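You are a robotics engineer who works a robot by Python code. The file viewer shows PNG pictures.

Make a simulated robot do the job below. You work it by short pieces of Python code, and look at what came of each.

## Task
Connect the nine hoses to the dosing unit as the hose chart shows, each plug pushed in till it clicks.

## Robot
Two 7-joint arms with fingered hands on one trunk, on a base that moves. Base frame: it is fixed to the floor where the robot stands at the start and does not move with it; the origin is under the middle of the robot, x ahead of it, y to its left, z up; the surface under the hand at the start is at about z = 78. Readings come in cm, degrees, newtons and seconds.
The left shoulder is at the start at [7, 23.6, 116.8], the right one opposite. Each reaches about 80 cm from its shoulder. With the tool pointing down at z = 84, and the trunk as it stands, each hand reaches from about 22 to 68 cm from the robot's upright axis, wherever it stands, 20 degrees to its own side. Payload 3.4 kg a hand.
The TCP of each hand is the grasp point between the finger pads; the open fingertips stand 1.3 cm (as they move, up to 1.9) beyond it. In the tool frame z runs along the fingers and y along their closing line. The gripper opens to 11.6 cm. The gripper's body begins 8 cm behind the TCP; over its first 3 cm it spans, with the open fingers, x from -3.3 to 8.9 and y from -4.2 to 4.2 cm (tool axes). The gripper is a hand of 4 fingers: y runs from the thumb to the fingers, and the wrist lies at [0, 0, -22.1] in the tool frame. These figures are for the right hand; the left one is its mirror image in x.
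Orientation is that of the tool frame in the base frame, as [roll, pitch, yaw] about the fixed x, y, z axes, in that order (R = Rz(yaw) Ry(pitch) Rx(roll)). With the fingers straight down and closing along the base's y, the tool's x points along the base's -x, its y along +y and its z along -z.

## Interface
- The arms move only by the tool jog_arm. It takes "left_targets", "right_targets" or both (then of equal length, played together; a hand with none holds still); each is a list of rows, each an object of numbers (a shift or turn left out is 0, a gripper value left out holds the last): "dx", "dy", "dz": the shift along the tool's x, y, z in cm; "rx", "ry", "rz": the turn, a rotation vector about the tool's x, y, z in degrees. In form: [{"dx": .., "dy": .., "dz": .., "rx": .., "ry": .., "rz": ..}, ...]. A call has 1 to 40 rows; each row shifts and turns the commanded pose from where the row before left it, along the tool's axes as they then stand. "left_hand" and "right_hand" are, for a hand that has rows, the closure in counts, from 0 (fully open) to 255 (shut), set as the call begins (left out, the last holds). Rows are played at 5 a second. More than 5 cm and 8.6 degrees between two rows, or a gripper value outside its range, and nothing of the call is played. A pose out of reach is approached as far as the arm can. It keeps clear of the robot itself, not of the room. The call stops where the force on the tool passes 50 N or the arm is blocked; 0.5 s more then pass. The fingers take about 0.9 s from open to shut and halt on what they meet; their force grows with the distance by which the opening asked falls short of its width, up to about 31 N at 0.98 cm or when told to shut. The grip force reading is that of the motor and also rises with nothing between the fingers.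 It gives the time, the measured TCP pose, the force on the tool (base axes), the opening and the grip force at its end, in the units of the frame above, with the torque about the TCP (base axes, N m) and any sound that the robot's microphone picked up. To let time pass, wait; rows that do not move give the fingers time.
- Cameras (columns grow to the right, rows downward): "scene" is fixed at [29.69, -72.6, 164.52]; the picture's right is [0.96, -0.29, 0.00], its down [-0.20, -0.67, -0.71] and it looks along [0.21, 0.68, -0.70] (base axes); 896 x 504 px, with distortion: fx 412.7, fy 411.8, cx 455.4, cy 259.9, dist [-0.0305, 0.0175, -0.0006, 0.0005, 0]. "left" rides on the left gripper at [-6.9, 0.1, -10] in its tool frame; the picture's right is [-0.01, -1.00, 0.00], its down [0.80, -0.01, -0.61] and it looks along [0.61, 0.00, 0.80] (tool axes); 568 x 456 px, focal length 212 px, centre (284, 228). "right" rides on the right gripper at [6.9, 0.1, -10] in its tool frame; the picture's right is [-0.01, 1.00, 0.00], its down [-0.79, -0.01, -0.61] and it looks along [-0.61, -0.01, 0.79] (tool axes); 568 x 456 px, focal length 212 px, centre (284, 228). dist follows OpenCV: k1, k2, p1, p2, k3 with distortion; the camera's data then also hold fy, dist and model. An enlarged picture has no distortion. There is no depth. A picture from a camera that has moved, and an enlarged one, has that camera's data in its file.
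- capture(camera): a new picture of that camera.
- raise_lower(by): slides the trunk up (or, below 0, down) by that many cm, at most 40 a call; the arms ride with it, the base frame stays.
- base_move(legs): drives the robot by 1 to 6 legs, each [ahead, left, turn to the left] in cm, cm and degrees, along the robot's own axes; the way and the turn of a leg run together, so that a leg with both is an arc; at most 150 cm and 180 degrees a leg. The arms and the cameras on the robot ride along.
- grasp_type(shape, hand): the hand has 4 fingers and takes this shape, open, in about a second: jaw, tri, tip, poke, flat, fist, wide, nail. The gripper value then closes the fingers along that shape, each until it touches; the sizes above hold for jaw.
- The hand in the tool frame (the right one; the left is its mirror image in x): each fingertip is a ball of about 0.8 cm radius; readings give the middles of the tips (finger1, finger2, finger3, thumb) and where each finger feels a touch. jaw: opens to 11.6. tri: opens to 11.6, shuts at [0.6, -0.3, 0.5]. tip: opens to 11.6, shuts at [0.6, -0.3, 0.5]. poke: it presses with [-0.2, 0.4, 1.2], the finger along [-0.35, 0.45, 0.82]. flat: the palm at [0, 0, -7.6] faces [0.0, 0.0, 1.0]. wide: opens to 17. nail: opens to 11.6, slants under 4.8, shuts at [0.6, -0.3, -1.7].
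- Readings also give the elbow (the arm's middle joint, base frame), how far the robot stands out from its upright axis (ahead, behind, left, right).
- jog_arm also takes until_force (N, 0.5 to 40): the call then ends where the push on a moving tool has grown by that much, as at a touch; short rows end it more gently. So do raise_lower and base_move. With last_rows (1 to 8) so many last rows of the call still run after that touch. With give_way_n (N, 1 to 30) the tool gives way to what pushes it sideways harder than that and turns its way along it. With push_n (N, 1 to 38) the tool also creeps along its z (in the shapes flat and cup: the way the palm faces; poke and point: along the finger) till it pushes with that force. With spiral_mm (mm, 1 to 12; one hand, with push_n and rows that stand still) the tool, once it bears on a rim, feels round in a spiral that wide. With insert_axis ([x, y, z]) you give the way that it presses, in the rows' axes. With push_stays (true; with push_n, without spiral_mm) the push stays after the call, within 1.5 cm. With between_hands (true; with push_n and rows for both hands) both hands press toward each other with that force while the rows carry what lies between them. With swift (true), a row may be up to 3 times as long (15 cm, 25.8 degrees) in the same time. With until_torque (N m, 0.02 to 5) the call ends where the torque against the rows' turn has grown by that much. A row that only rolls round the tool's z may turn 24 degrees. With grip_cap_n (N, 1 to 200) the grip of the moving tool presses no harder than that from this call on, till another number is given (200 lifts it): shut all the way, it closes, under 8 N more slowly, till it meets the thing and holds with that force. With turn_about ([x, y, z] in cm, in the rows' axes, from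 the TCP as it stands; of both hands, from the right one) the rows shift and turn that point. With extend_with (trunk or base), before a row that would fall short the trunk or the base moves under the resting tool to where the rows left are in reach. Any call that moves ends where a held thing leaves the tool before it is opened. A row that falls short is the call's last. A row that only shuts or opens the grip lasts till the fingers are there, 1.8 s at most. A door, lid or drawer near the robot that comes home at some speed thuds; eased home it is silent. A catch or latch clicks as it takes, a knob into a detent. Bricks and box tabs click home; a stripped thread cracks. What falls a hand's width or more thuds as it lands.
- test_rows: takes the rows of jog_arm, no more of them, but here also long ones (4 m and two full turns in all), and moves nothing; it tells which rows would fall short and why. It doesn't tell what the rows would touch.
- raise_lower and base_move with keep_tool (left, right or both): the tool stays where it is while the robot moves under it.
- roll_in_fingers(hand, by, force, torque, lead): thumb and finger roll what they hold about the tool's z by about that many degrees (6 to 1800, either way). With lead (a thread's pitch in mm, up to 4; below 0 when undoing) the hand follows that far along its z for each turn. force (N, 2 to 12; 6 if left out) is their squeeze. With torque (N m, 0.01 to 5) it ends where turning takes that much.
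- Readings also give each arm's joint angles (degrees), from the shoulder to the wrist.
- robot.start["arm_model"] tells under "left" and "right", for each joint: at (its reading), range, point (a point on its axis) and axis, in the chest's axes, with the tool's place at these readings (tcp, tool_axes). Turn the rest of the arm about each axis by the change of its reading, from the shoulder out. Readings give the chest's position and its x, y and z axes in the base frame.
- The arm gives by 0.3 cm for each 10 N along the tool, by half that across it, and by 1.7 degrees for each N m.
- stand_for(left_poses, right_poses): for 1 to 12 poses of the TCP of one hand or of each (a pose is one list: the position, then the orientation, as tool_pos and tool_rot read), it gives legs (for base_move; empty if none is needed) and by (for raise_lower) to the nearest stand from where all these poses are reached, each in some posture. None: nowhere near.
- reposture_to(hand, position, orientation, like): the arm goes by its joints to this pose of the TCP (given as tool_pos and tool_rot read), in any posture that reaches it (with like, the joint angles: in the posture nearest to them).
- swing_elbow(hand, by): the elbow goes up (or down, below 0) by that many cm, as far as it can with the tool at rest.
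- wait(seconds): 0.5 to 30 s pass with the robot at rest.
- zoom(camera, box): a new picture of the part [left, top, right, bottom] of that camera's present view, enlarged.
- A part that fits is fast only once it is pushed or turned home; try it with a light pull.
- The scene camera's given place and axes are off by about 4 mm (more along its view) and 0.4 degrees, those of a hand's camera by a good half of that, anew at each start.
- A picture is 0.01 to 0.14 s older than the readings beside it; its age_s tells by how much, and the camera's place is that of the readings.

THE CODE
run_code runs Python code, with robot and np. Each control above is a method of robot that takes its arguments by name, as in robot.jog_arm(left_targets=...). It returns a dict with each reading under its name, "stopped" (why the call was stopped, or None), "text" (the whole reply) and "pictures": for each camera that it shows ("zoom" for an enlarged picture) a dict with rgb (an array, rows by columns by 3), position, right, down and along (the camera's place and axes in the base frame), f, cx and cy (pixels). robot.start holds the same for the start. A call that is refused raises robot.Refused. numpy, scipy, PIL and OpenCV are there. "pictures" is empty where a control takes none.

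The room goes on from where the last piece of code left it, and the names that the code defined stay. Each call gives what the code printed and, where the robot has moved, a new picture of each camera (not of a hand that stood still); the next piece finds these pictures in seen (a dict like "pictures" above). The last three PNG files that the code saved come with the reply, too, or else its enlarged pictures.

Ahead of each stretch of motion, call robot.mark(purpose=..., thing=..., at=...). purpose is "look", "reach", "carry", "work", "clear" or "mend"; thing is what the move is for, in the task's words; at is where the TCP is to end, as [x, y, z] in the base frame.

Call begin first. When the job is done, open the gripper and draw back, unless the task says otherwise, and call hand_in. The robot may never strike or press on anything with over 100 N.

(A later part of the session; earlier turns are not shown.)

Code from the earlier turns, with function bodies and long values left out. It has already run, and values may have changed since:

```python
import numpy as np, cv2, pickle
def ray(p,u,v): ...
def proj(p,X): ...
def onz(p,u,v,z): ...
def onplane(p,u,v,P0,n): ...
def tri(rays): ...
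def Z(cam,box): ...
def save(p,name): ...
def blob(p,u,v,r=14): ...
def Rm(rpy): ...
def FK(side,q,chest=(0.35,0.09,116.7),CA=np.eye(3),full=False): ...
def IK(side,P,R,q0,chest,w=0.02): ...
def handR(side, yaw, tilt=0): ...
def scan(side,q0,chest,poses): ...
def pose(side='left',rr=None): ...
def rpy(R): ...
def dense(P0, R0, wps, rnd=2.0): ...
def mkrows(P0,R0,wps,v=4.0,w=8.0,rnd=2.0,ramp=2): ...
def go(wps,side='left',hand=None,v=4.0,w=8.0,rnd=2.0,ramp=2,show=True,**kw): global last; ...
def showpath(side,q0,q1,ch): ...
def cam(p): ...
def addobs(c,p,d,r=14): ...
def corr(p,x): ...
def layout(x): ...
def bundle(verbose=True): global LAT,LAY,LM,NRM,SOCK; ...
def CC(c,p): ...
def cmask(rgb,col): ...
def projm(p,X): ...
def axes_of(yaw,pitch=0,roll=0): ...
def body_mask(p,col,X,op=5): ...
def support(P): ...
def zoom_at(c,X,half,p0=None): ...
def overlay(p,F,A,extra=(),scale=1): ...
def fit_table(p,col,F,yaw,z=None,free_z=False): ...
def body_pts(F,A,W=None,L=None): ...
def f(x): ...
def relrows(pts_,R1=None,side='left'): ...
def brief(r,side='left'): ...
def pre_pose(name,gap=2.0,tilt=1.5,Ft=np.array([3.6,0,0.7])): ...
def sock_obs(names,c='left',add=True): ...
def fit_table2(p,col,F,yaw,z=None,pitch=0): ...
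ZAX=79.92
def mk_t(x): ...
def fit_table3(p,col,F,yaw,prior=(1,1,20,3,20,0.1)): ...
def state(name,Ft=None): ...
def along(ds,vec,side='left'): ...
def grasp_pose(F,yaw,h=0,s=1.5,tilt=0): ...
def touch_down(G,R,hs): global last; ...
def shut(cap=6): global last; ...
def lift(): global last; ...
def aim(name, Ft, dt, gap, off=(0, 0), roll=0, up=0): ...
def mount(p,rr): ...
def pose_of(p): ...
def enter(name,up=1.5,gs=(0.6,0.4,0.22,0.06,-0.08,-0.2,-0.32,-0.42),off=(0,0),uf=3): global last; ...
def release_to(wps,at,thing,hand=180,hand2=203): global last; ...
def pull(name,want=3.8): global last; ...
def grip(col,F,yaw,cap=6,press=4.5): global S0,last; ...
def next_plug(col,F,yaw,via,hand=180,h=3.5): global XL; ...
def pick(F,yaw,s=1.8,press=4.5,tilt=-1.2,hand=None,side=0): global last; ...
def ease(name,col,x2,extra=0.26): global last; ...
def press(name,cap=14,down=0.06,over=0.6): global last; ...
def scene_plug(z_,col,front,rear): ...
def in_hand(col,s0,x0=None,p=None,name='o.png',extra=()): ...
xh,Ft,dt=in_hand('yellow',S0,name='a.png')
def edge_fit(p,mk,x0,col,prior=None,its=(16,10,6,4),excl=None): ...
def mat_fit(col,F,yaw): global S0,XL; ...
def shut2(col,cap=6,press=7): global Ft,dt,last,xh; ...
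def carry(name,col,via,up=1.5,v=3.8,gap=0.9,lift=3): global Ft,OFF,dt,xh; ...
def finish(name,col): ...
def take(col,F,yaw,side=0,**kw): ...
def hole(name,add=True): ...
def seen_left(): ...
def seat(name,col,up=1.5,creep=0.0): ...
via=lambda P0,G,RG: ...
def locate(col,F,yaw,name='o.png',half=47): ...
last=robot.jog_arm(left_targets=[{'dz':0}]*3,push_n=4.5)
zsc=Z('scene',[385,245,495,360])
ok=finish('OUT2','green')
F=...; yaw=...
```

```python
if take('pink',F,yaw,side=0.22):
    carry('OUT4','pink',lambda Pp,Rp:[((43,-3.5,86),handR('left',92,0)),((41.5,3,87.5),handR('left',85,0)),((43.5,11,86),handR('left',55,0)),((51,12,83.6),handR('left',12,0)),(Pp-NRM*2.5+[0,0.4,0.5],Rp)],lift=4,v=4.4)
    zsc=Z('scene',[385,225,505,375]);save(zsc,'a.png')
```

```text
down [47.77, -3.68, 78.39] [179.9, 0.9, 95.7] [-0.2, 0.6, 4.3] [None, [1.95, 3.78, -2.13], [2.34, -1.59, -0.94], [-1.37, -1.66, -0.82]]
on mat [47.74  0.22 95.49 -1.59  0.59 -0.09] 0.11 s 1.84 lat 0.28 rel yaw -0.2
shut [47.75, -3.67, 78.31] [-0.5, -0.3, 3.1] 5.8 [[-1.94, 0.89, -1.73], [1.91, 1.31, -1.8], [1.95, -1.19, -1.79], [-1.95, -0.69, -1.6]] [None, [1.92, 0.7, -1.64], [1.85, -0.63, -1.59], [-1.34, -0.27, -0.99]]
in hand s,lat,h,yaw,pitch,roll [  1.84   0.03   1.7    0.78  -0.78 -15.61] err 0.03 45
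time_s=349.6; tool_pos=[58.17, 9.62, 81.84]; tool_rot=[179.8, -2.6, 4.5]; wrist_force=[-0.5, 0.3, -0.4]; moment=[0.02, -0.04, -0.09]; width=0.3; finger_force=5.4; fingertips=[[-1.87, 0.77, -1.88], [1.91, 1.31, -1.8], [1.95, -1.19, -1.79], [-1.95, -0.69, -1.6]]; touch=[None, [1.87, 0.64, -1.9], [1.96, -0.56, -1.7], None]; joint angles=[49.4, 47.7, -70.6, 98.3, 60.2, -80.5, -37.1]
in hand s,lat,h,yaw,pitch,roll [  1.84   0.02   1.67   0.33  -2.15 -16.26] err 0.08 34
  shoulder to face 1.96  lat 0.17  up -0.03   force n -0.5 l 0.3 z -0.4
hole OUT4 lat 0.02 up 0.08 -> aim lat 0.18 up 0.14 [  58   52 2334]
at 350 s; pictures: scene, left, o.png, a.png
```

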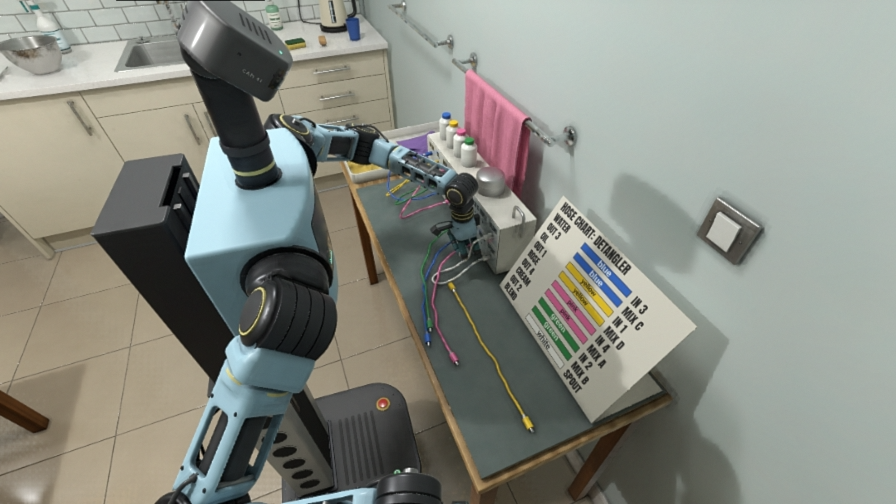

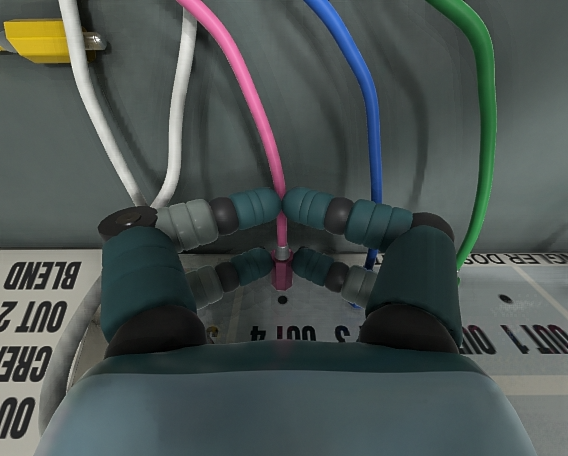

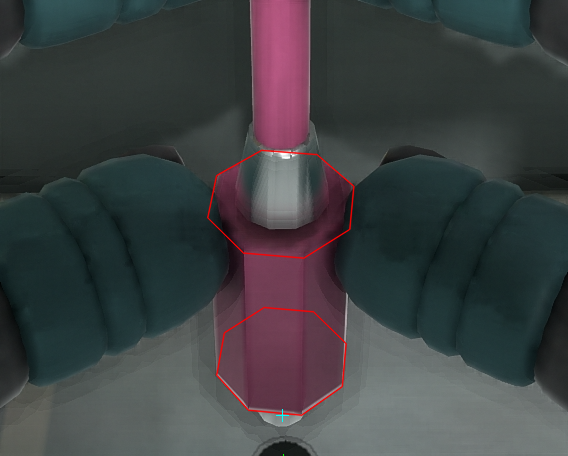

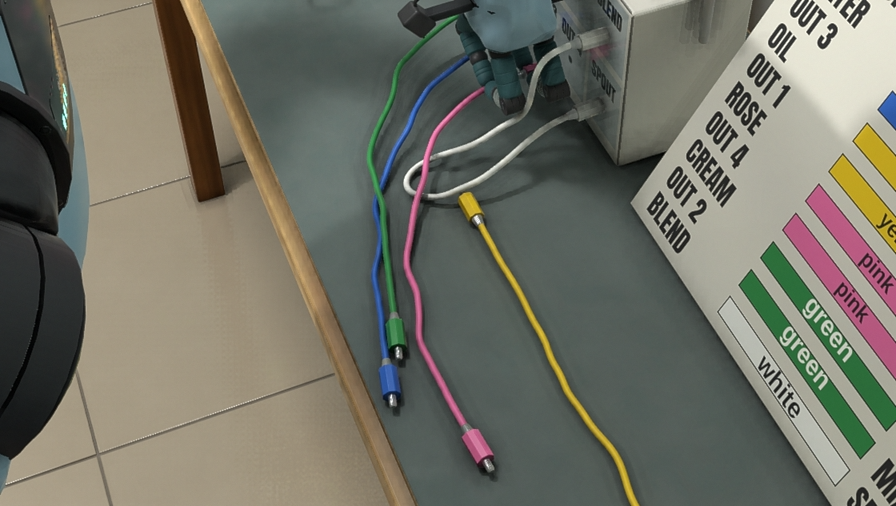

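```python
OFF=(0.12,0.08)
ok=seat('OUT4','pink',up=1.5,creep=0.0);print(ok)
zsc=Z('scene',[425,205,515,300]);save(zsc,'b.png')
```

```text
time_s=351.5; stopped=stopped in row 7 (left hand): the force on the tool changed by as much as was asked; the commanded pose now lies on the row's line, as far along as the tool got; tool_pos=[59.46, 9.55, 81.82]; tool_rot=[179.9, -3.7, 5.1]; wrist_force=[-2.2, 0.0, -1.4]; moment=[-0.03, -0.03, 0.01]; width=0.3; finger_force=6.3; fingertips=[[-1.87, 0.77, -1.88], [1.91, 1.31, -1.8], [1.95, -1.19, -1.79], [-1.95, -0.69, -1.6]]; touch=[None, [1.8, 0.64, -1.74], [1.96, -0.69, -1.68], None]; joint angles=[49.8, 46.6, -70.4, 96.4, 59.2, -79.9, -37.3]
  shoulder to face 0.72  lat 0.01  up 0.02   force n -2.2 l 0.2 z -1.4
  shoulder to face 0.72  lat 0.01  up 0.02   force n -2.2 l 0.2 z -1.4
time_s=353.9; tool_pos=[60.01, 9.68, 81.83]; tool_rot=[-179.9, -4.1, 5.1]; wrist_force=[-12.4, -0.9, 0.9]; moment=[0.0, -0.27, -0.04]; width=0.27; finger_force=13.7; fingertips=[[-1.91, 0.65, -1.79], [1.93, 1.24, -1.88], [1.9, -1.14, -1.98], [-1.82, -0.64, -1.84]]; touch=[None, [1.74, 0.7, -1.76], [1.95, -0.53, -1.83], None]; joint angles=[50.4, 45.3, -70.3, 93.8, 59.3, -79.7, -38.7]
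  * heard snap
  shoulder to face 0.17  lat 0.09  up 0.06   force n -12.4 l 0.3 z 0.9
pull 0.84 cm -> 3.0 N None None
  shoulder to face 0.09  lat 0.06  up -0.04   force n 4.9 l 1.4 z 0.8
in hand s,lat,h,yaw,pitch,roll [  1.84   0.03   1.74   1.1   -2.1  -17.03] err 0.02 42
True
at 355 s; pictures: scene, left, o.png, b.png
```

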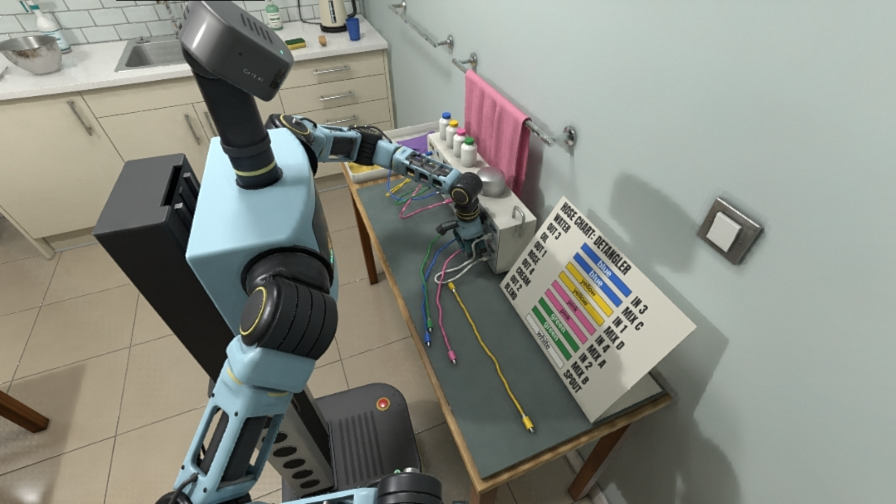

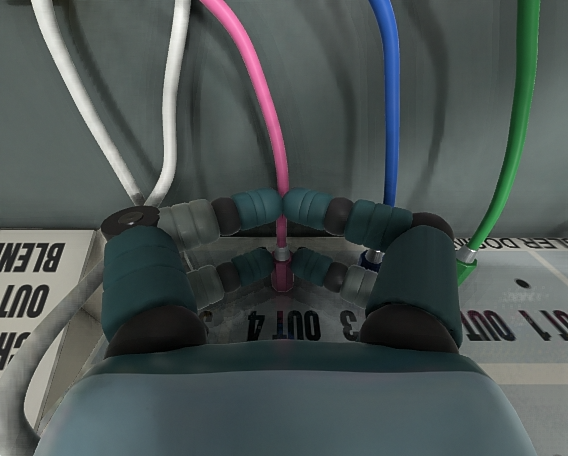

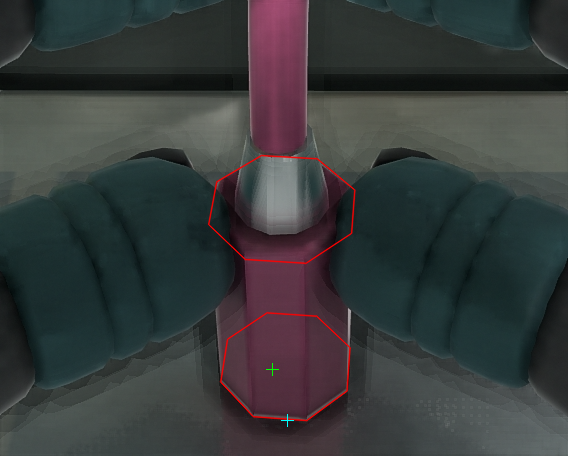

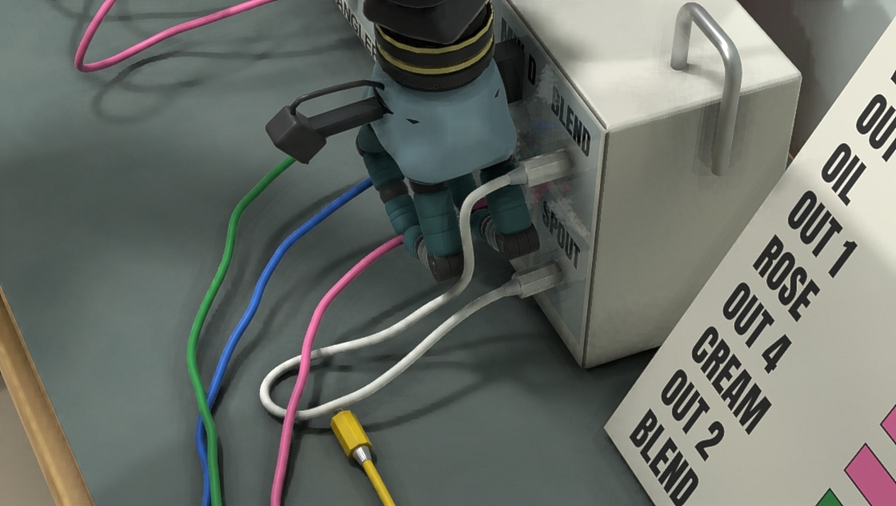

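```python
zsc=Z('scene',[395,285,495,372]);p=CC('scene',zsc)
def grid(p,xs,ys,z=79.5):
    im=p['rgb'].copy()
    for x in xs:
        for y in ys:
            u=np.round(projm(p,[[x,y,z]])[0]).astype(int);cv2.drawMarker(im,tuple(u),(255,255,255),cv2.MARKER_CROSS,5,1)
            if x%10==0 and y%10==0 or (x==xs[0]) : cv2.putText(im,f'{x},{y}',tuple(u+3),cv2.FONT_HERSHEY_SIMPLEX,0.35,(255,255,255),1)
    return im
save(grid(p,list(range(38,60,2)),list(range(-28,8,2))),'b.png')
```

```text
at 355 s; pictures: b.png
```

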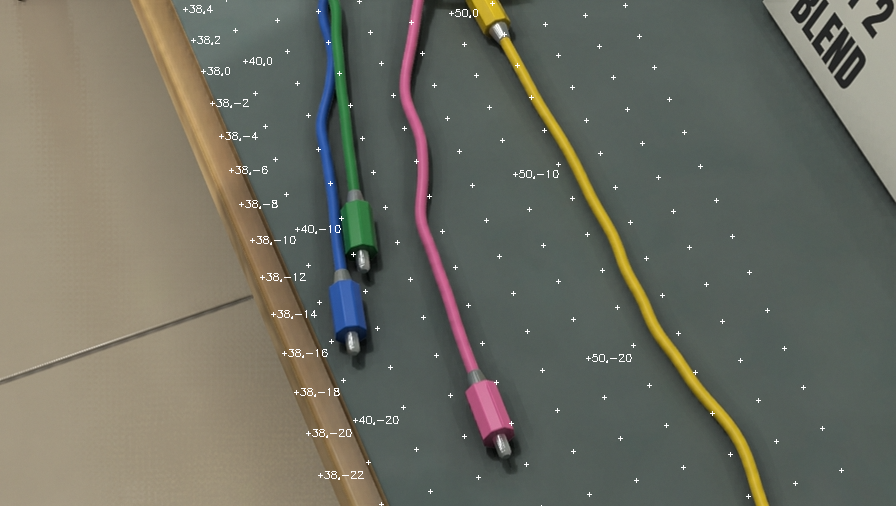

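```python
print(brief(last))
print(pose())
p=robot.capture(camera='scene')
from PIL import Image
Image.fromarray(p['pictures']['scene']['rgb']).save('/tmp/s0.png')
p=robot.capture(camera='left')
Image.fromarray(p['pictures']['left']['rgb']).save('/tmp/l0.png')
```

```text
time_s=354.9; tool_pos=[60.08, 9.65, 81.76]; tool_rot=[-179.9, -3.6, 5.2]; wrist_force=[4.7, 1.9, 0.8]; mean force=[2.87, 1.35, 1.68]; moment=[-0.05, 0.05, -0.02]; width=0.27; finger_force=13.9; fingertips=[[-1.91, 0.65, -1.79], [1.93, 1.24, -1.88], [1.9, -1.14, -1.98], [-1.82, -0.64, -1.84]]; touch=[None, [1.76, 0.67, -1.8], [1.97, -0.64, -1.78], None]; joint angles=[50.1, 45.9, -70.2, 95.1, 59.3, -79.9, -38.1]
None
(array([60.08,  9.65, 81.76]), array([[ 0.99,  0.09,  0.06],
       [ 0.09, -1.  ,  0.01],
       [ 0.06, -0.  , -1.  ]]))
at 355 s; pictures: s0.png, l0.png
```

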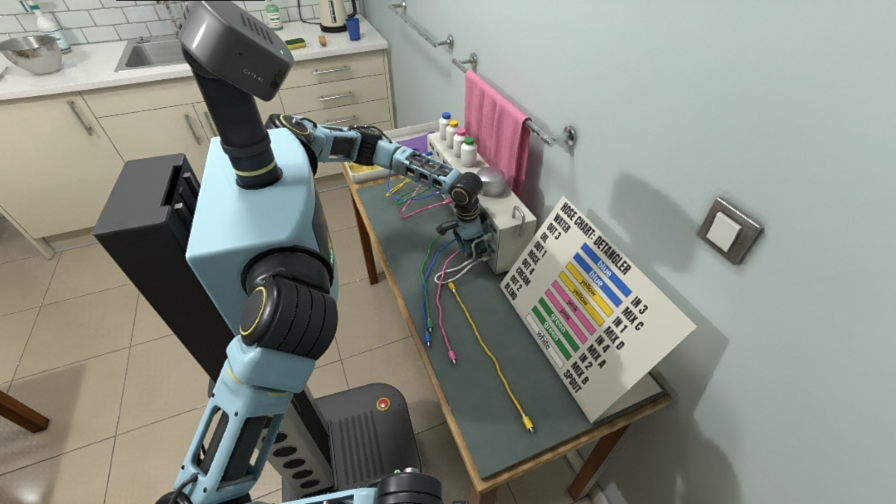

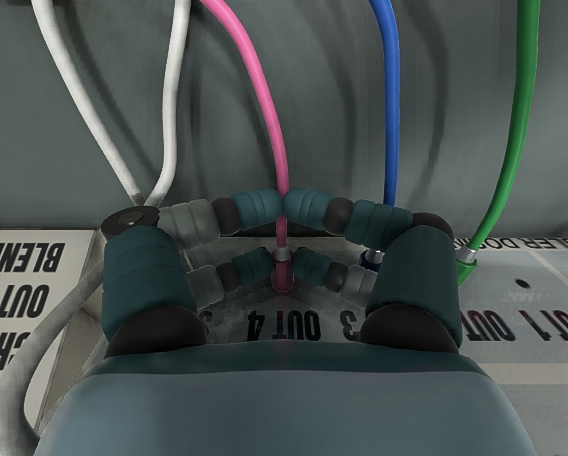

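```python
z1=CC('scene',Z('scene',[380,215,560,375]))
save(grid(z1,range(35,66,5),range(-25,31,5)),'a.png')
z2=CC('scene',Z('scene',[405,295,485,375]))
save(grid(z2,range(35,66,5),range(-25,31,5)),'b.png')
z3=CC('scene',Z('scene',[370,160,510,290]))
save(grid(z3,range(35,66,5),range(-25,61,5)),'c.png')
```

```text
at 355 s; pictures: a.png, b.png, c.png
```

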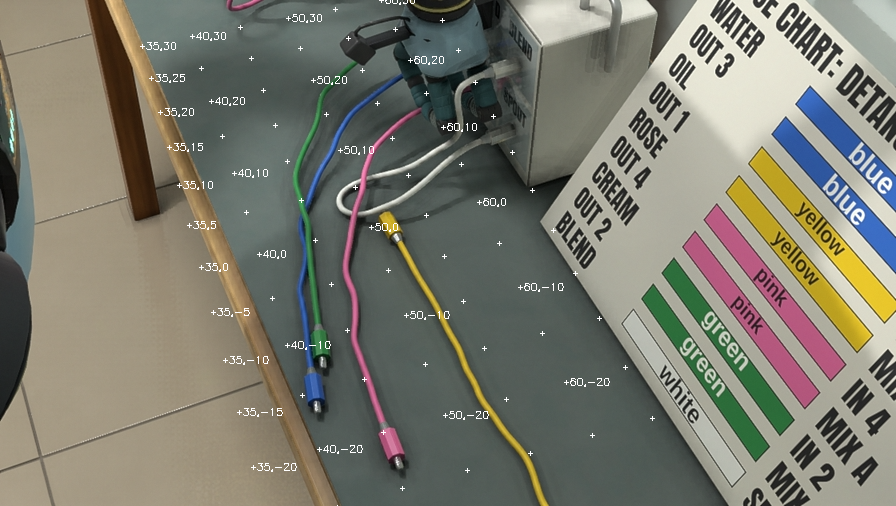

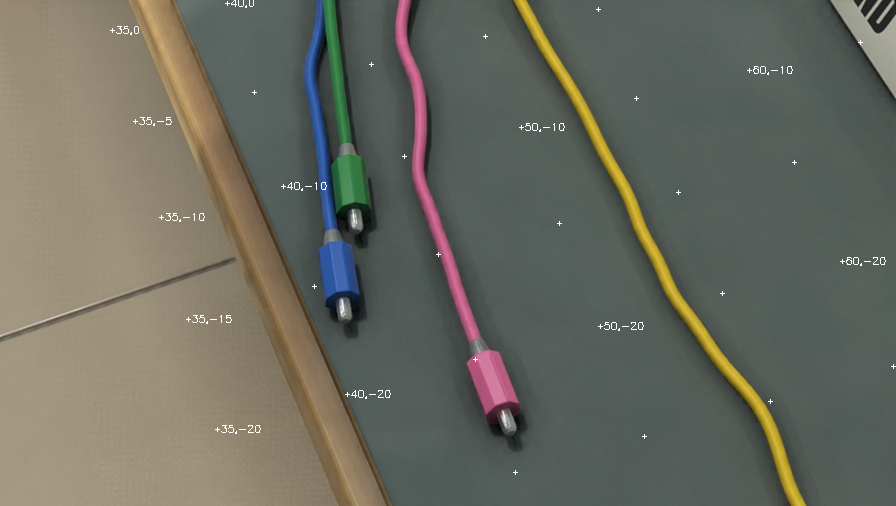

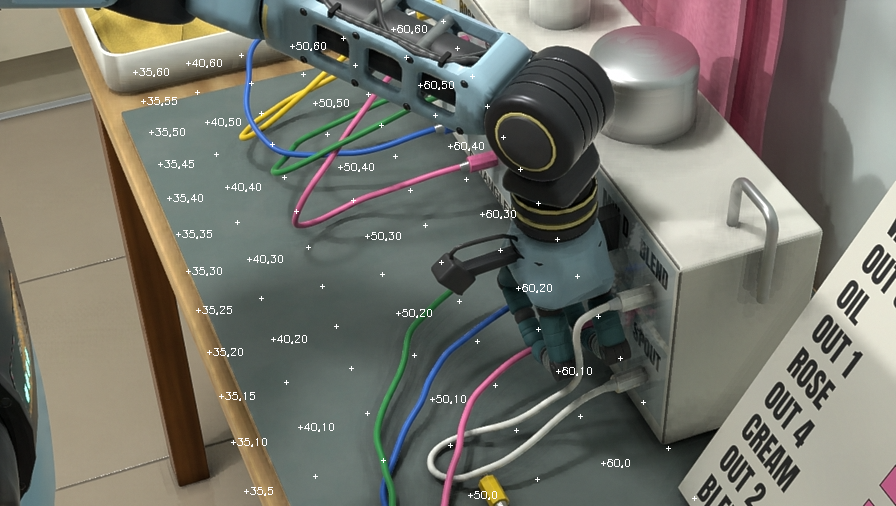

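```python
P0,R0=pose();UP=np.array([0,0,1.])
F=np.array([51.55,0.5,ZAX]);yaw=95.5;G,RG=grasp_pose(F,yaw,s=1.8,tilt=-1.2)
a=P0+UP*1.6+LAT*0.4-NRM*0.5;b=a+UP*1.5+LAT*3-NRM*1.5
wps=[(b+UP*3.5-NRM*3.5,R0),(np.array([51,8,90.5]),handR('left',40)),(np.array([G[0]-0.5,G[1],89.5]),handR('left',88)),(G+UP*4.5,RG)]
rows=mkrows(P0,R0,[(a,R0),(b,R0)]+wps,4.5,8,2,2)
print(len(rows),robot.test_rows(left_targets=rows)['text'][:400])
robot.mark(purpose='clear',thing='seated pink plug',at=b.tolist())
last=robot.jog_arm(left_targets=[{'dz':0}],left_hand=203)
go([(a,R0),(b,R0)],v=1.5,rnd=0.8,ramp=1,show=False)
print('released',last['stopped'],last.get('heard'),last['left_wrist_force'])
if not last['stopped']:
    robot.mark(purpose='reach',thing='yellow hose plug',at=G.tolist())
    go(wps,hand=207,rnd=4,v=4.5)
    F,yaw,XL=locate('yellow',F,yaw)
    save(grid(CC('scene',Z('scene',[380,215,560,375])),range(35,66,5),range(-25,31,5)),'a.png')
```

```text
16 every row is in reach
left fingertips at the last pose, as now bent (base frame): [[52.5, -5.0, 84.7], [52.6, -1.2, 84.8], [50.2, -1.4, 84.8], [51.1, -5.2, 84.7]]
released None None [-0.7, 0.2, 0.7]
time_s=361.8; tool_pos=[51.99, -3.2, 82.96]; tool_rot=[-179.8, 1.2, 95.9]; wrist_force=[-0.2, -1.1, -0.5]; moment=[0.04, 0.03, -0.04]; width=2.09; finger_force=0.0; fingertips=[[-1.93, 1.8, -1.68], [1.89, 1.93, -1.71], [1.96, -1.93, -1.72], [-1.94, -1.79, -1.75]]; joint angles=[41.8, 31.6, -66.3, 105.7, 50.9, -93.8, 69.6]
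plug x,y,yaw,pitch,roll,dz [51.32  0.6  95.64 -1.69 35.89 -0.09] err 0.06 68
at 362 s; pictures: scene, left, o.png, a.png
```

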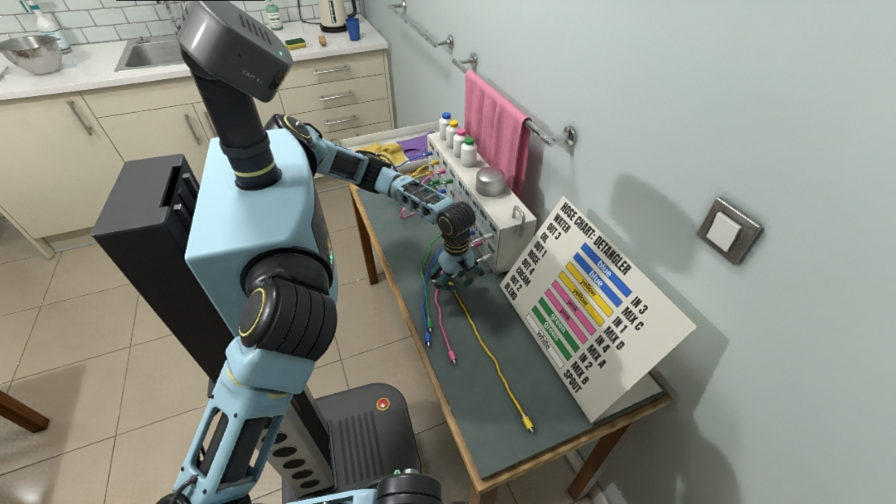

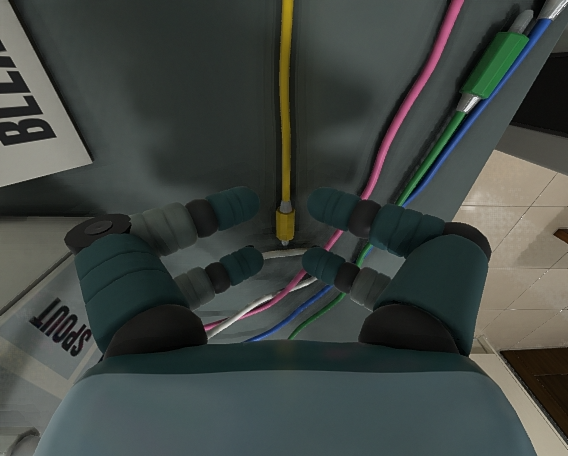

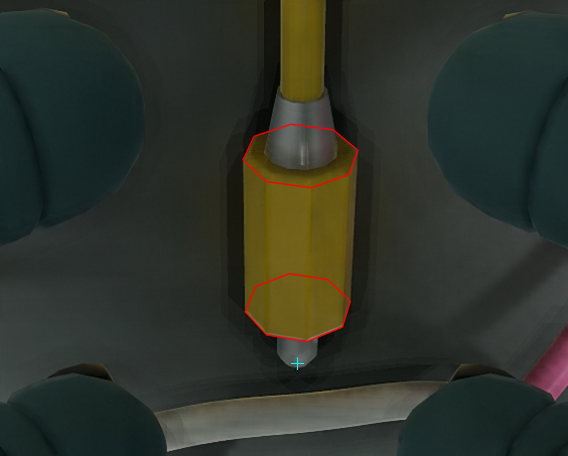

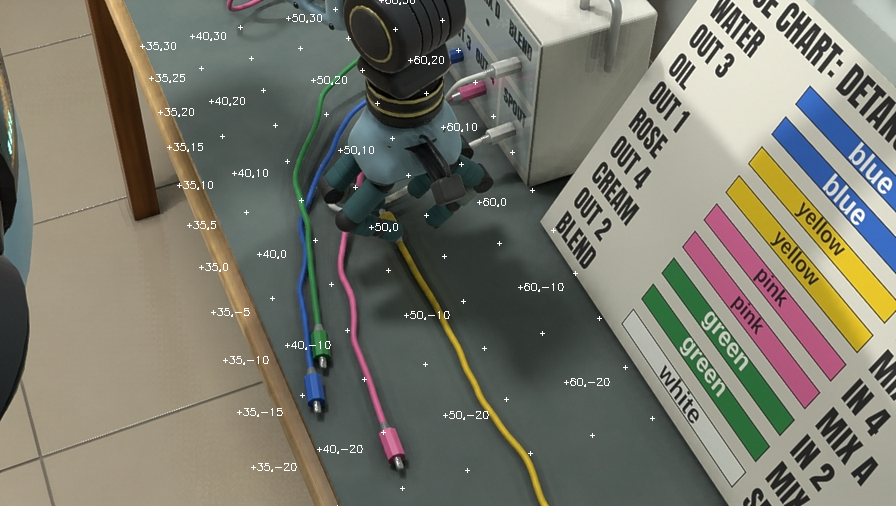

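```python
if take('yellow',F,yaw):
    carry('OUT1','yellow',via=lambda Pp,Rp:[(np.array([51.3,-2.5,86.5]),handR('left',92)),(np.array([50.8,9,87.5]),handR('left',65)),(np.array([52,19.5,85.8]),handR('left',25)),(Pp-NRM*3.8-LAT*0.7+[0,0,0.9],Rp)],lift=4,v=4.2)
```

```text
down [51.58, -3.03, 78.42] [179.8, 1.3, 95.4] [-0.1, 0.6, 2.7] [None, [2.36, 1.73, -0.84], [2.38, -1.63, -0.92], [-1.44, -1.72, -0.75]]
on mat [51.3   0.54 95.71 -1.32 43.95  0.01] 0.03 s 1.66 lat 0.1 rel yaw 0.3
shut [51.71, -3.07, 78.32] [-0.8, -0.7, 3.2] 5.8 [[-1.85, 0.87, -1.69], [1.98, 1.28, -1.85], [1.96, -1.16, -1.81], [-1.93, -0.74, -1.75]] [[-1.54, 0.34, -1.05], [1.91, 0.68, -1.7], [2.02, -0.69, -1.51], [-1.54, -0.18, -1.25]]
in hand s,lat,h,yaw,pitch,roll [ 1.66  0.04  1.66  0.71 -0.19 30.11] err 0.07 42
time_s=369.9; tool_pos=[56.97, 24.42, 81.98]; tool_rot=[-180.0, -1.4, 4.9]; wrist_force=[0.6, -0.6, -0.3]; moment=[0.01, -0.03, 0.03]; width=0.13; finger_force=6.3; fingertips=[[-1.85, 0.87, -1.69], [1.96, 1.26, -1.74], [1.9, -1.32, -1.76], [-1.93, -0.74, -1.75]]; touch=[None, [1.8, 0.72, -1.7], [1.94, -0.7, -1.73], None]; joint angles=[43.7, 66.1, -64.0, 95.5, 69.7, -73.6, -56.8]
in hand s,lat,h,yaw,pitch,roll [ 1.66  0.07  1.57  0.91 -2.17 28.91] err 0.06 40
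  shoulder to face 1.89  lat 0.12  up -0.06   force n 0.5 l -0.7 z -0.3
hole OUT1 lat 0.17 up 0.07 -> aim lat 0.04 up 0.06 [  60   52 2350]
at 370 s; pictures: scene, left, a.png, o.png
```

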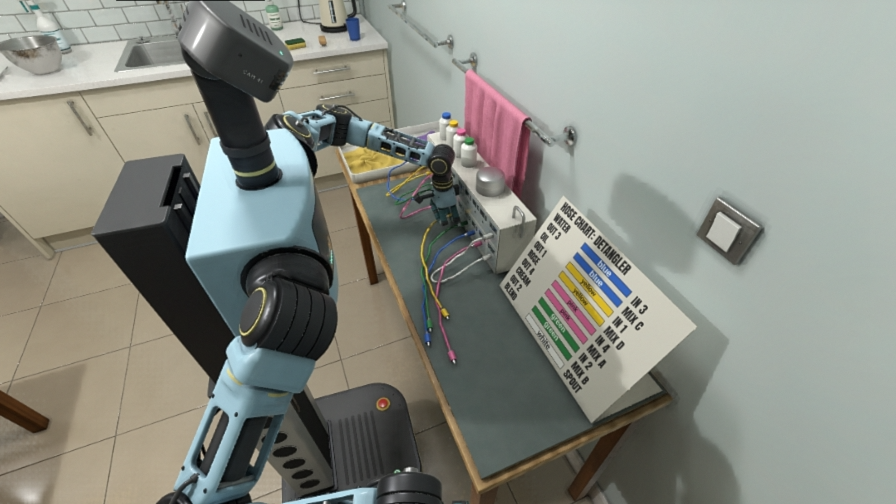

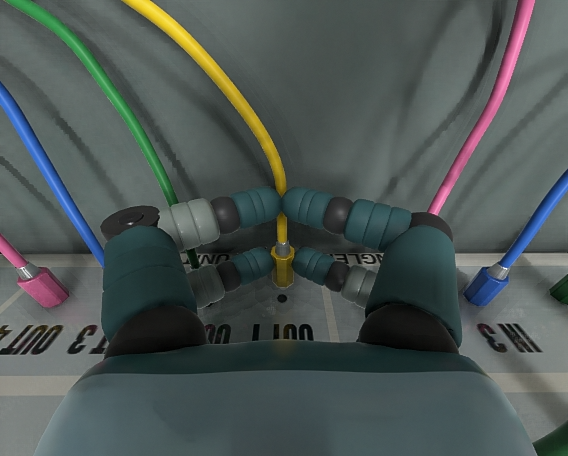

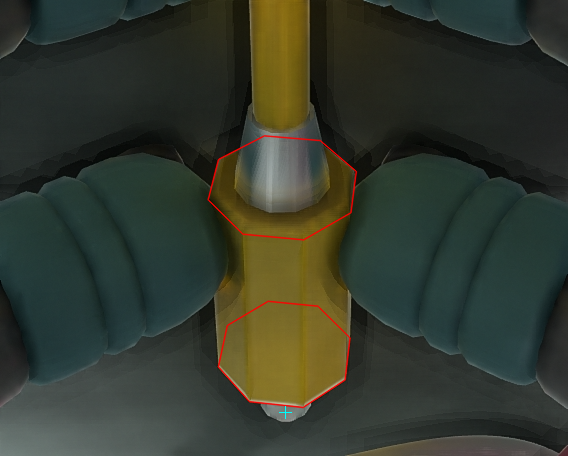

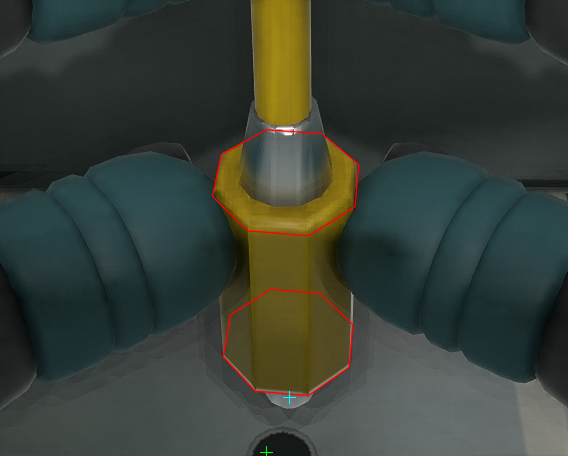

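```python
ok=seat('OUT1','yellow',up=1.5,creep=0.02);print(ok)
save(grid(CC('scene',Z('scene',[380,215,560,375])),range(35,66,5),range(-25,31,5)),'a.png')
```

```text
time_s=372.1; stopped=stopped in row 7 (left hand): the force on the tool changed by as much as was asked; the commanded pose now lies on the row's line, as far along as the tool got; tool_pos=[58.31, 24.41, 81.93]; tool_rot=[-179.9, -3.7, 4.4]; wrist_force=[-0.8, -0.8, 0.1]; moment=[0.02, -0.03, 0.02]; width=0.13; finger_force=6.3; fingertips=[[-1.85, 0.87, -1.69], [1.96, 1.26, -1.74], [1.86, -1.18, -1.79], [-1.93, -0.74, -1.75]]; touch=[None, [1.87, 0.71, -1.6], [1.85, -0.63, -1.68], None]; joint angles=[43.7, 65.3, -63.7, 94.3, 68.5, -71.7, -57.7]
  shoulder to face 0.62  lat -0.05  up 0.03   force n -0.9 l -0.7 z 0.1
  shoulder to face 0.62  lat -0.05  up 0.03   force n -0.9 l -0.7 z 0.1
time_s=374.2; tool_pos=[58.92, 24.68, 81.97]; tool_rot=[-179.9, -3.8, 4.5]; wrist_force=[-10.6, -1.5, 1.0]; moment=[0.0, -0.19, 0.03]; width=0.07; finger_force=14.1; fingertips=[[-1.85, 0.87, -1.69], [1.96, 1.26, -1.74], [1.86, -1.08, -1.75], [-1.96, -0.61, -1.68]]; touch=[None, [1.77, 0.66, -1.7], [1.9, -0.55, -1.65], None]; joint angles=[44.4, 63.6, -63.5, 91.8, 68.4, -72.2, -58.7]
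  * heard snap
  shoulder to face -0.01  lat 0.17  up 0.07   force n -10.7 l -0.5 z 1.0
pull 0.75 cm -> 2.6 N None None
  shoulder to face 0.07  lat 0.10  up 0.06   force n 3.7 l 0.0 z 2.0
in hand s,lat,h,yaw,pitch,roll [ 1.66  0.04  1.6   1.28 -3.05 30.12] err 0.11 40
True
at 375 s; pictures: scene, left, o.png, a.png
```

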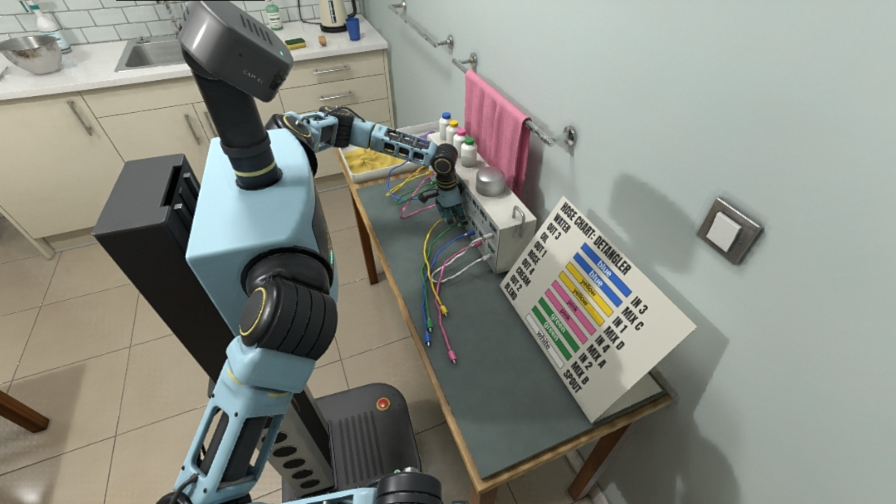

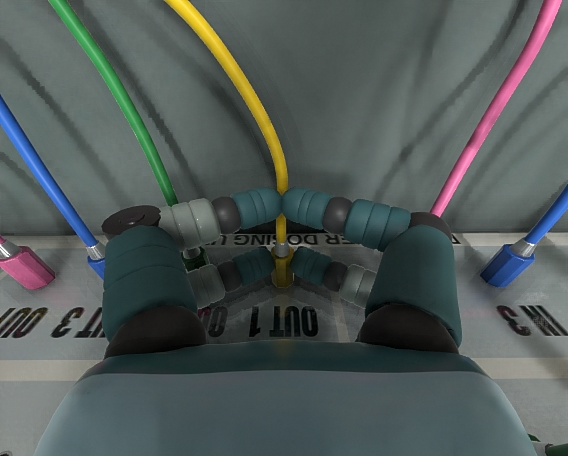

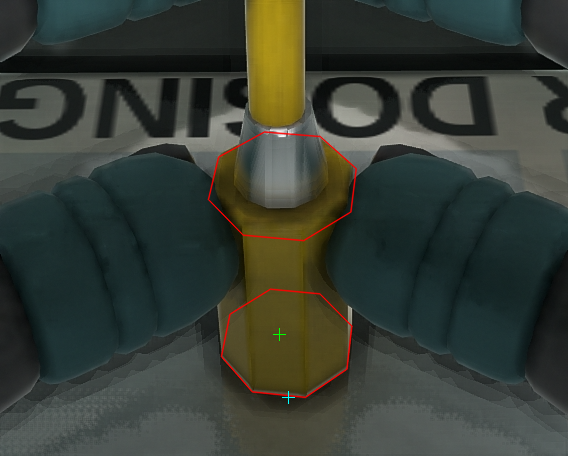

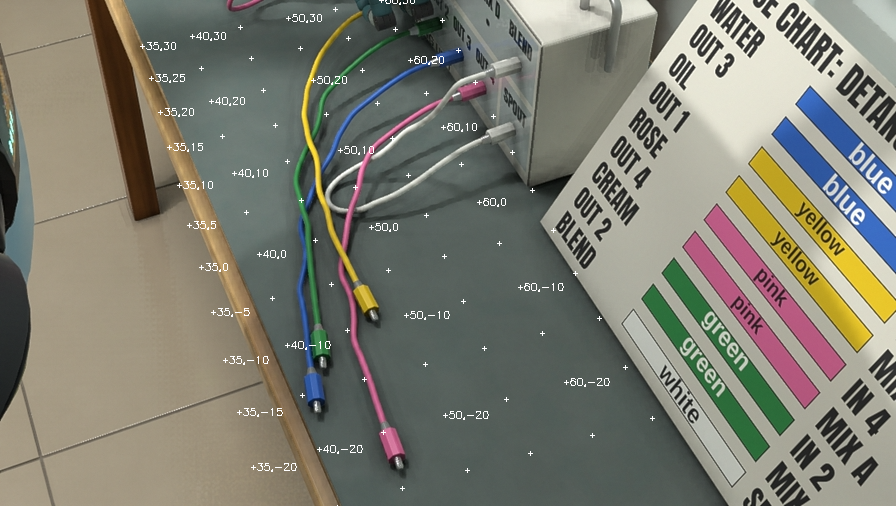

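```python
z2=CC('scene',Z('scene',[405,275,485,345]))
save(grid(z2,range(35,66,5),range(-25,31,5)),'b.png')
z3=CC('scene',Z('scene',[405,215,505,295]))
save(grid(z3,range(35,66,5),range(-25,31,5)),'c.png')
print(z2['rgb'].shape,z3['rgb'].shape)
```

```text
(506, 896, 3) (506, 896, 3)
at 375 s; pictures: b.png, c.png
```

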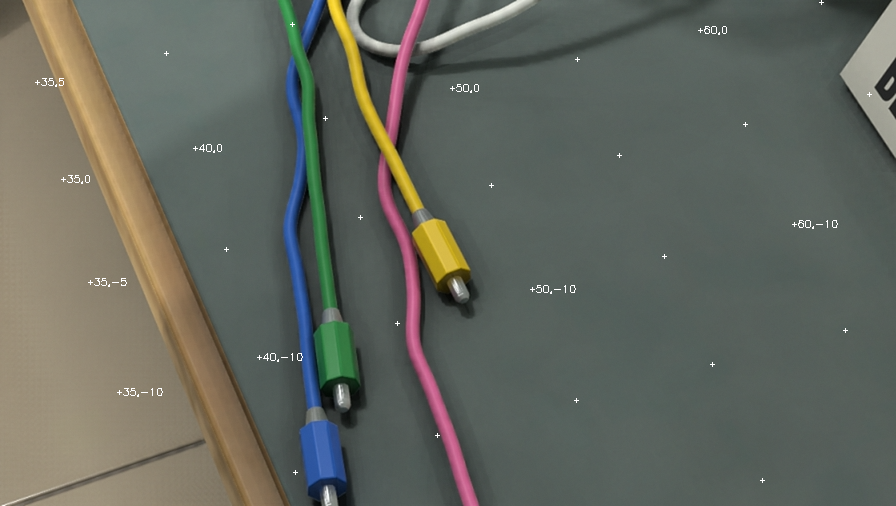

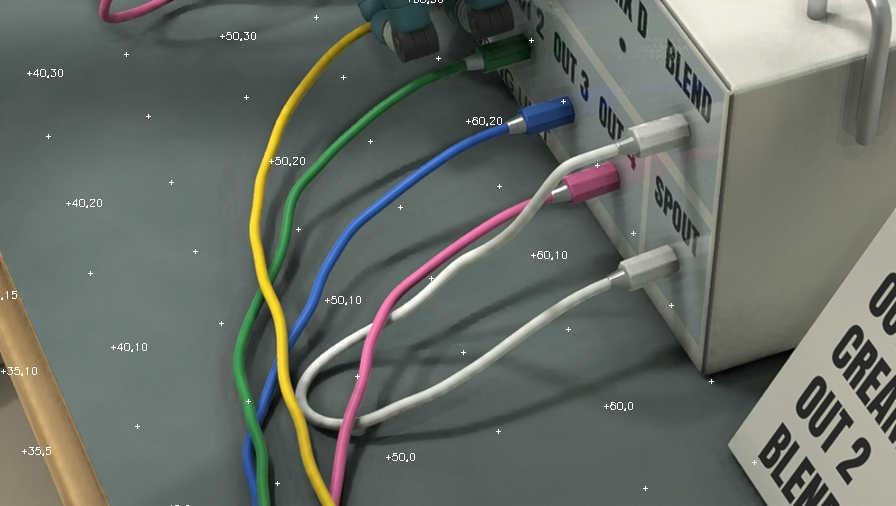

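```python
ps=CC('scene',seen['scene']);print('chart foot',onz(ps,500,287,79.2),onz(ps,592,422,79.2))
P0,R0=pose()
F=np.array([45,-23.3,ZAX]);yaw=-88;G,RG=grasp_pose(F,yaw,s=1.8,tilt=-1.2)
a=P0+UP*1.6-LAT*0.4-NRM*0.5;b=a+UP*1.5-LAT*3-NRM*1.5
wps=[(b+UP*3.5-NRM*3.5-LAT*2,R0),(np.array([48,2,90]),handR('left',-40)),(np.array([G[0],G[1]+2,86.5]),handR('left',-82)),(G+UP*3.5,RG)]
rows=mkrows(P0,R0,[(a,R0),(b,R0)]+wps+[(G,RG)],4.5,8,2,2)
tr=robot.test_rows(left_targets=rows)['text'];print(len(rows),tr[:400])
if tr.startswith('every row'):
    robot.mark(purpose='clear',thing='seated yellow plug',at=b.tolist())
    last=robot.jog_arm(left_targets=[{'dz':0}],left_hand=203)
    go([(a,R0),(b,R0)],v=1.5,rnd=0.8,ramp=1,show=False)
    print('released',last['stopped'],last.get('heard'),last['left_wrist_force'])
    if not last['stopped']:
        robot.mark(purpose='reach',thing='pink hose plug',at=G.tolist())
        go(wps,hand=207,rnd=4,v=4.5)
        F,yaw,XL=locate('pink',F,yaw)
        save(grid(CC('scene',Z('scene',[380,215,560,375])),range(35,66,5),range(-25,31,5)),'a.png')
```

```text
chart foot [64.38 -4.1  79.2 ] [ 68.75 -45.3   79.2 ]
17 every row is in reach
left fingertips at the last pose, as now bent (base frame): [[43.7, -17.9, 79.9], [43.5, -21.7, 79.9], [45.8, -21.6, 79.9], [45.1, -17.8, 79.9]]
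released None None [0.6, 0.6, 0.2]
time_s=382.2; tool_pos=[44.68, -19.68, 81.64]; tool_rot=[-179.6, 1.1, -88.3]; wrist_force=[-1.2, 0.9, 0.2]; moment=[0.0, -0.04, -0.02]; width=2.18; finger_force=0.0; fingertips=[[-1.88, 1.93, -1.66], [1.88, 2.01, -1.74], [1.83, -1.91, -1.69], [-1.89, -1.95, -1.72]]; joint angles=[54.9, 3.3, -90.5, 91.9, 54.5, -89.9, -89.1]
plug x,y,yaw,pitch,roll,dz [ 45.19 -22.59 -89.2   -1.46  25.51  -0.07] err 0.06 75
at 382 s; pictures: scene, left, o.png, a.png
```

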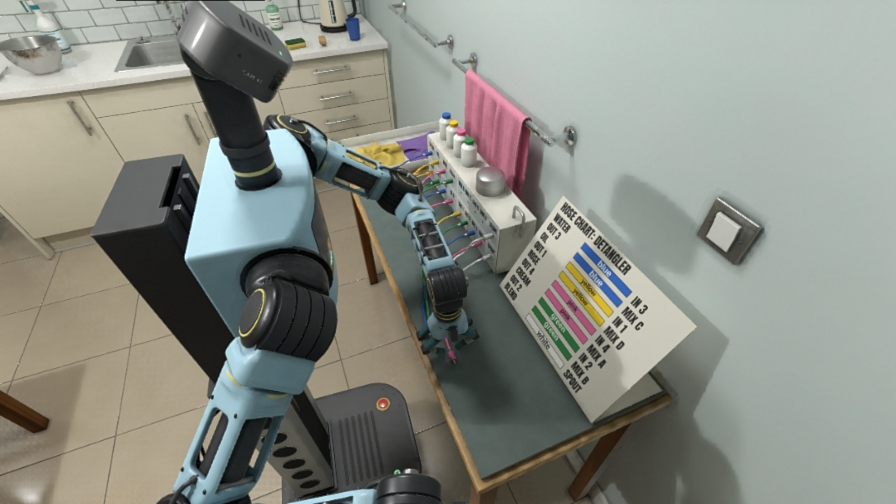

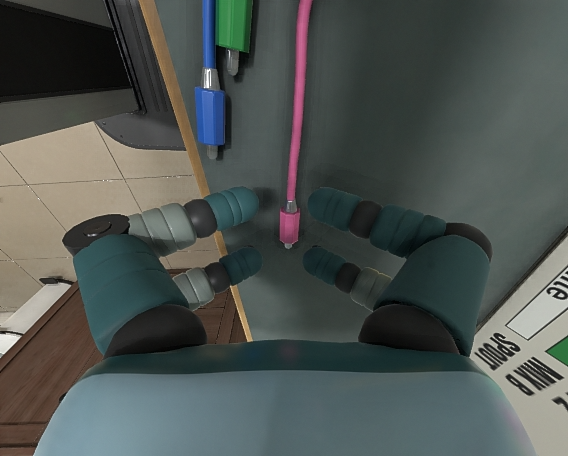

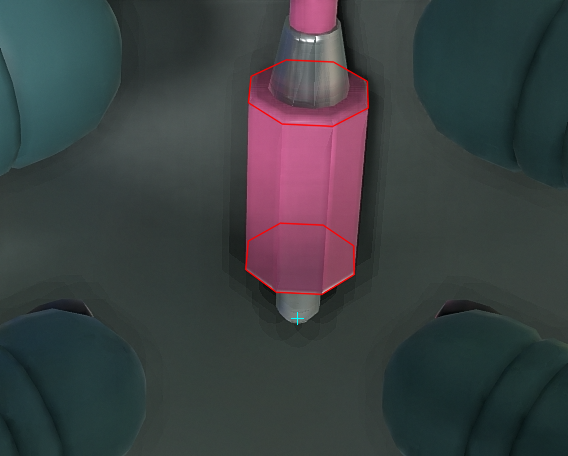

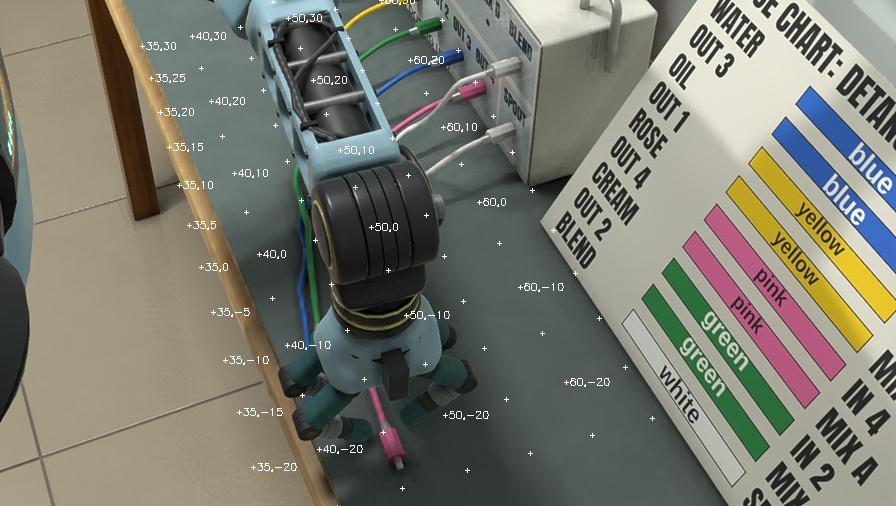

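```python
pl=CC('left',seen['left'])
print('blue front/rear',onz(pl,211,140,ZAX),onz(pl,210,91,ZAX),'green front',onz(pl,234,45,ZAX))
def rest_to(name,col,wps,up=1.5,v=4.4,gap=0.9):
    global xh,Ft,dt,OFF
    Pp,Rp=aim(name,Ft,dt,gap,up=up)
    robot.mark(purpose='carry',thing=f'{col} hose plug to {name}',at=Pp.tolist())
    go(wps(Pp,Rp)+[(Pp,Rp)],v=v,rnd=2.5)
    xh,Ft,dt=in_hand(col,S0,xh,extra=[(SOCK[name],(0,255,0))]);state(name);OFF=hole(name)
if take('pink',F,yaw,side=0.25):
    P0,R0=pose()
    robot.mark(purpose='carry',thing='pink hose plug to MIX A',at=aim('MIXA',Ft,dt,0.9)[0].tolist())
    go([(P0+[0.3,0,2.5],R0),(np.array([51,-20.3,82]),handR('left',-82)),(np.array([55,-20,84.5]),handR('left',-75)),(np.array([55,-12.5,93]),handR('left',-55))],v=3.8,rnd=2.5)
```

```text
blue front/rear [ 40.74 -16.03  79.92] [ 41.05 -13.83  79.92] green front [ 42.34 -12.14  79.92]
down [45.4, -18.66, 78.46] [179.7, 1.4, -89.2] [0.6, 1.1, 4.3] [None, [2.31, 1.7, -0.82], [2.29, -1.78, -0.93], None]
on mat [ 45.21 -22.6  -89.5   -1.6   24.86  -0.11] 0.39 s 1.89 lat 0.28 rel yaw -0.2
shut [45.42, -18.72, 78.39] [-0.3, -0.1, 3.9] 6.2 [[-1.85, 0.72, -1.74], [1.9, 1.25, -1.76], [1.97, -1.3, -1.78], [-1.97, -0.74, -1.73]] [[-1.52, 0.38, -1.11], [1.89, 0.67, -1.6], [1.85, -0.72, -1.8], None]
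in hand s,lat,h,yaw,pitch,roll [ 1.89  0.04  1.59  1.71  1.28 13.3 ] err 0.23 44
time_s=389.4; tool_pos=[54.92, -12.52, 92.79]; tool_rot=[-179.8, -0.2, -55.1]; wrist_force=[0.3, -0.3, -0.5]; moment=[-0.01, 0.01, 0.01]; width=0.25; finger_force=6.6; fingertips=[[-1.85, 0.72, -1.74], [1.9, 1.25, -1.76], [1.97, -1.3, -1.78], [-1.97, -0.74, -1.73]]; touch=[None, [1.79, 0.74, -1.71], [1.94, -0.61, -1.71], None]; joint angles=[62.4, 14.4, -72.0, 94.5, 63.4, -101.3, -71.9]
at 389 s; pictures: scene, left, a.png
```

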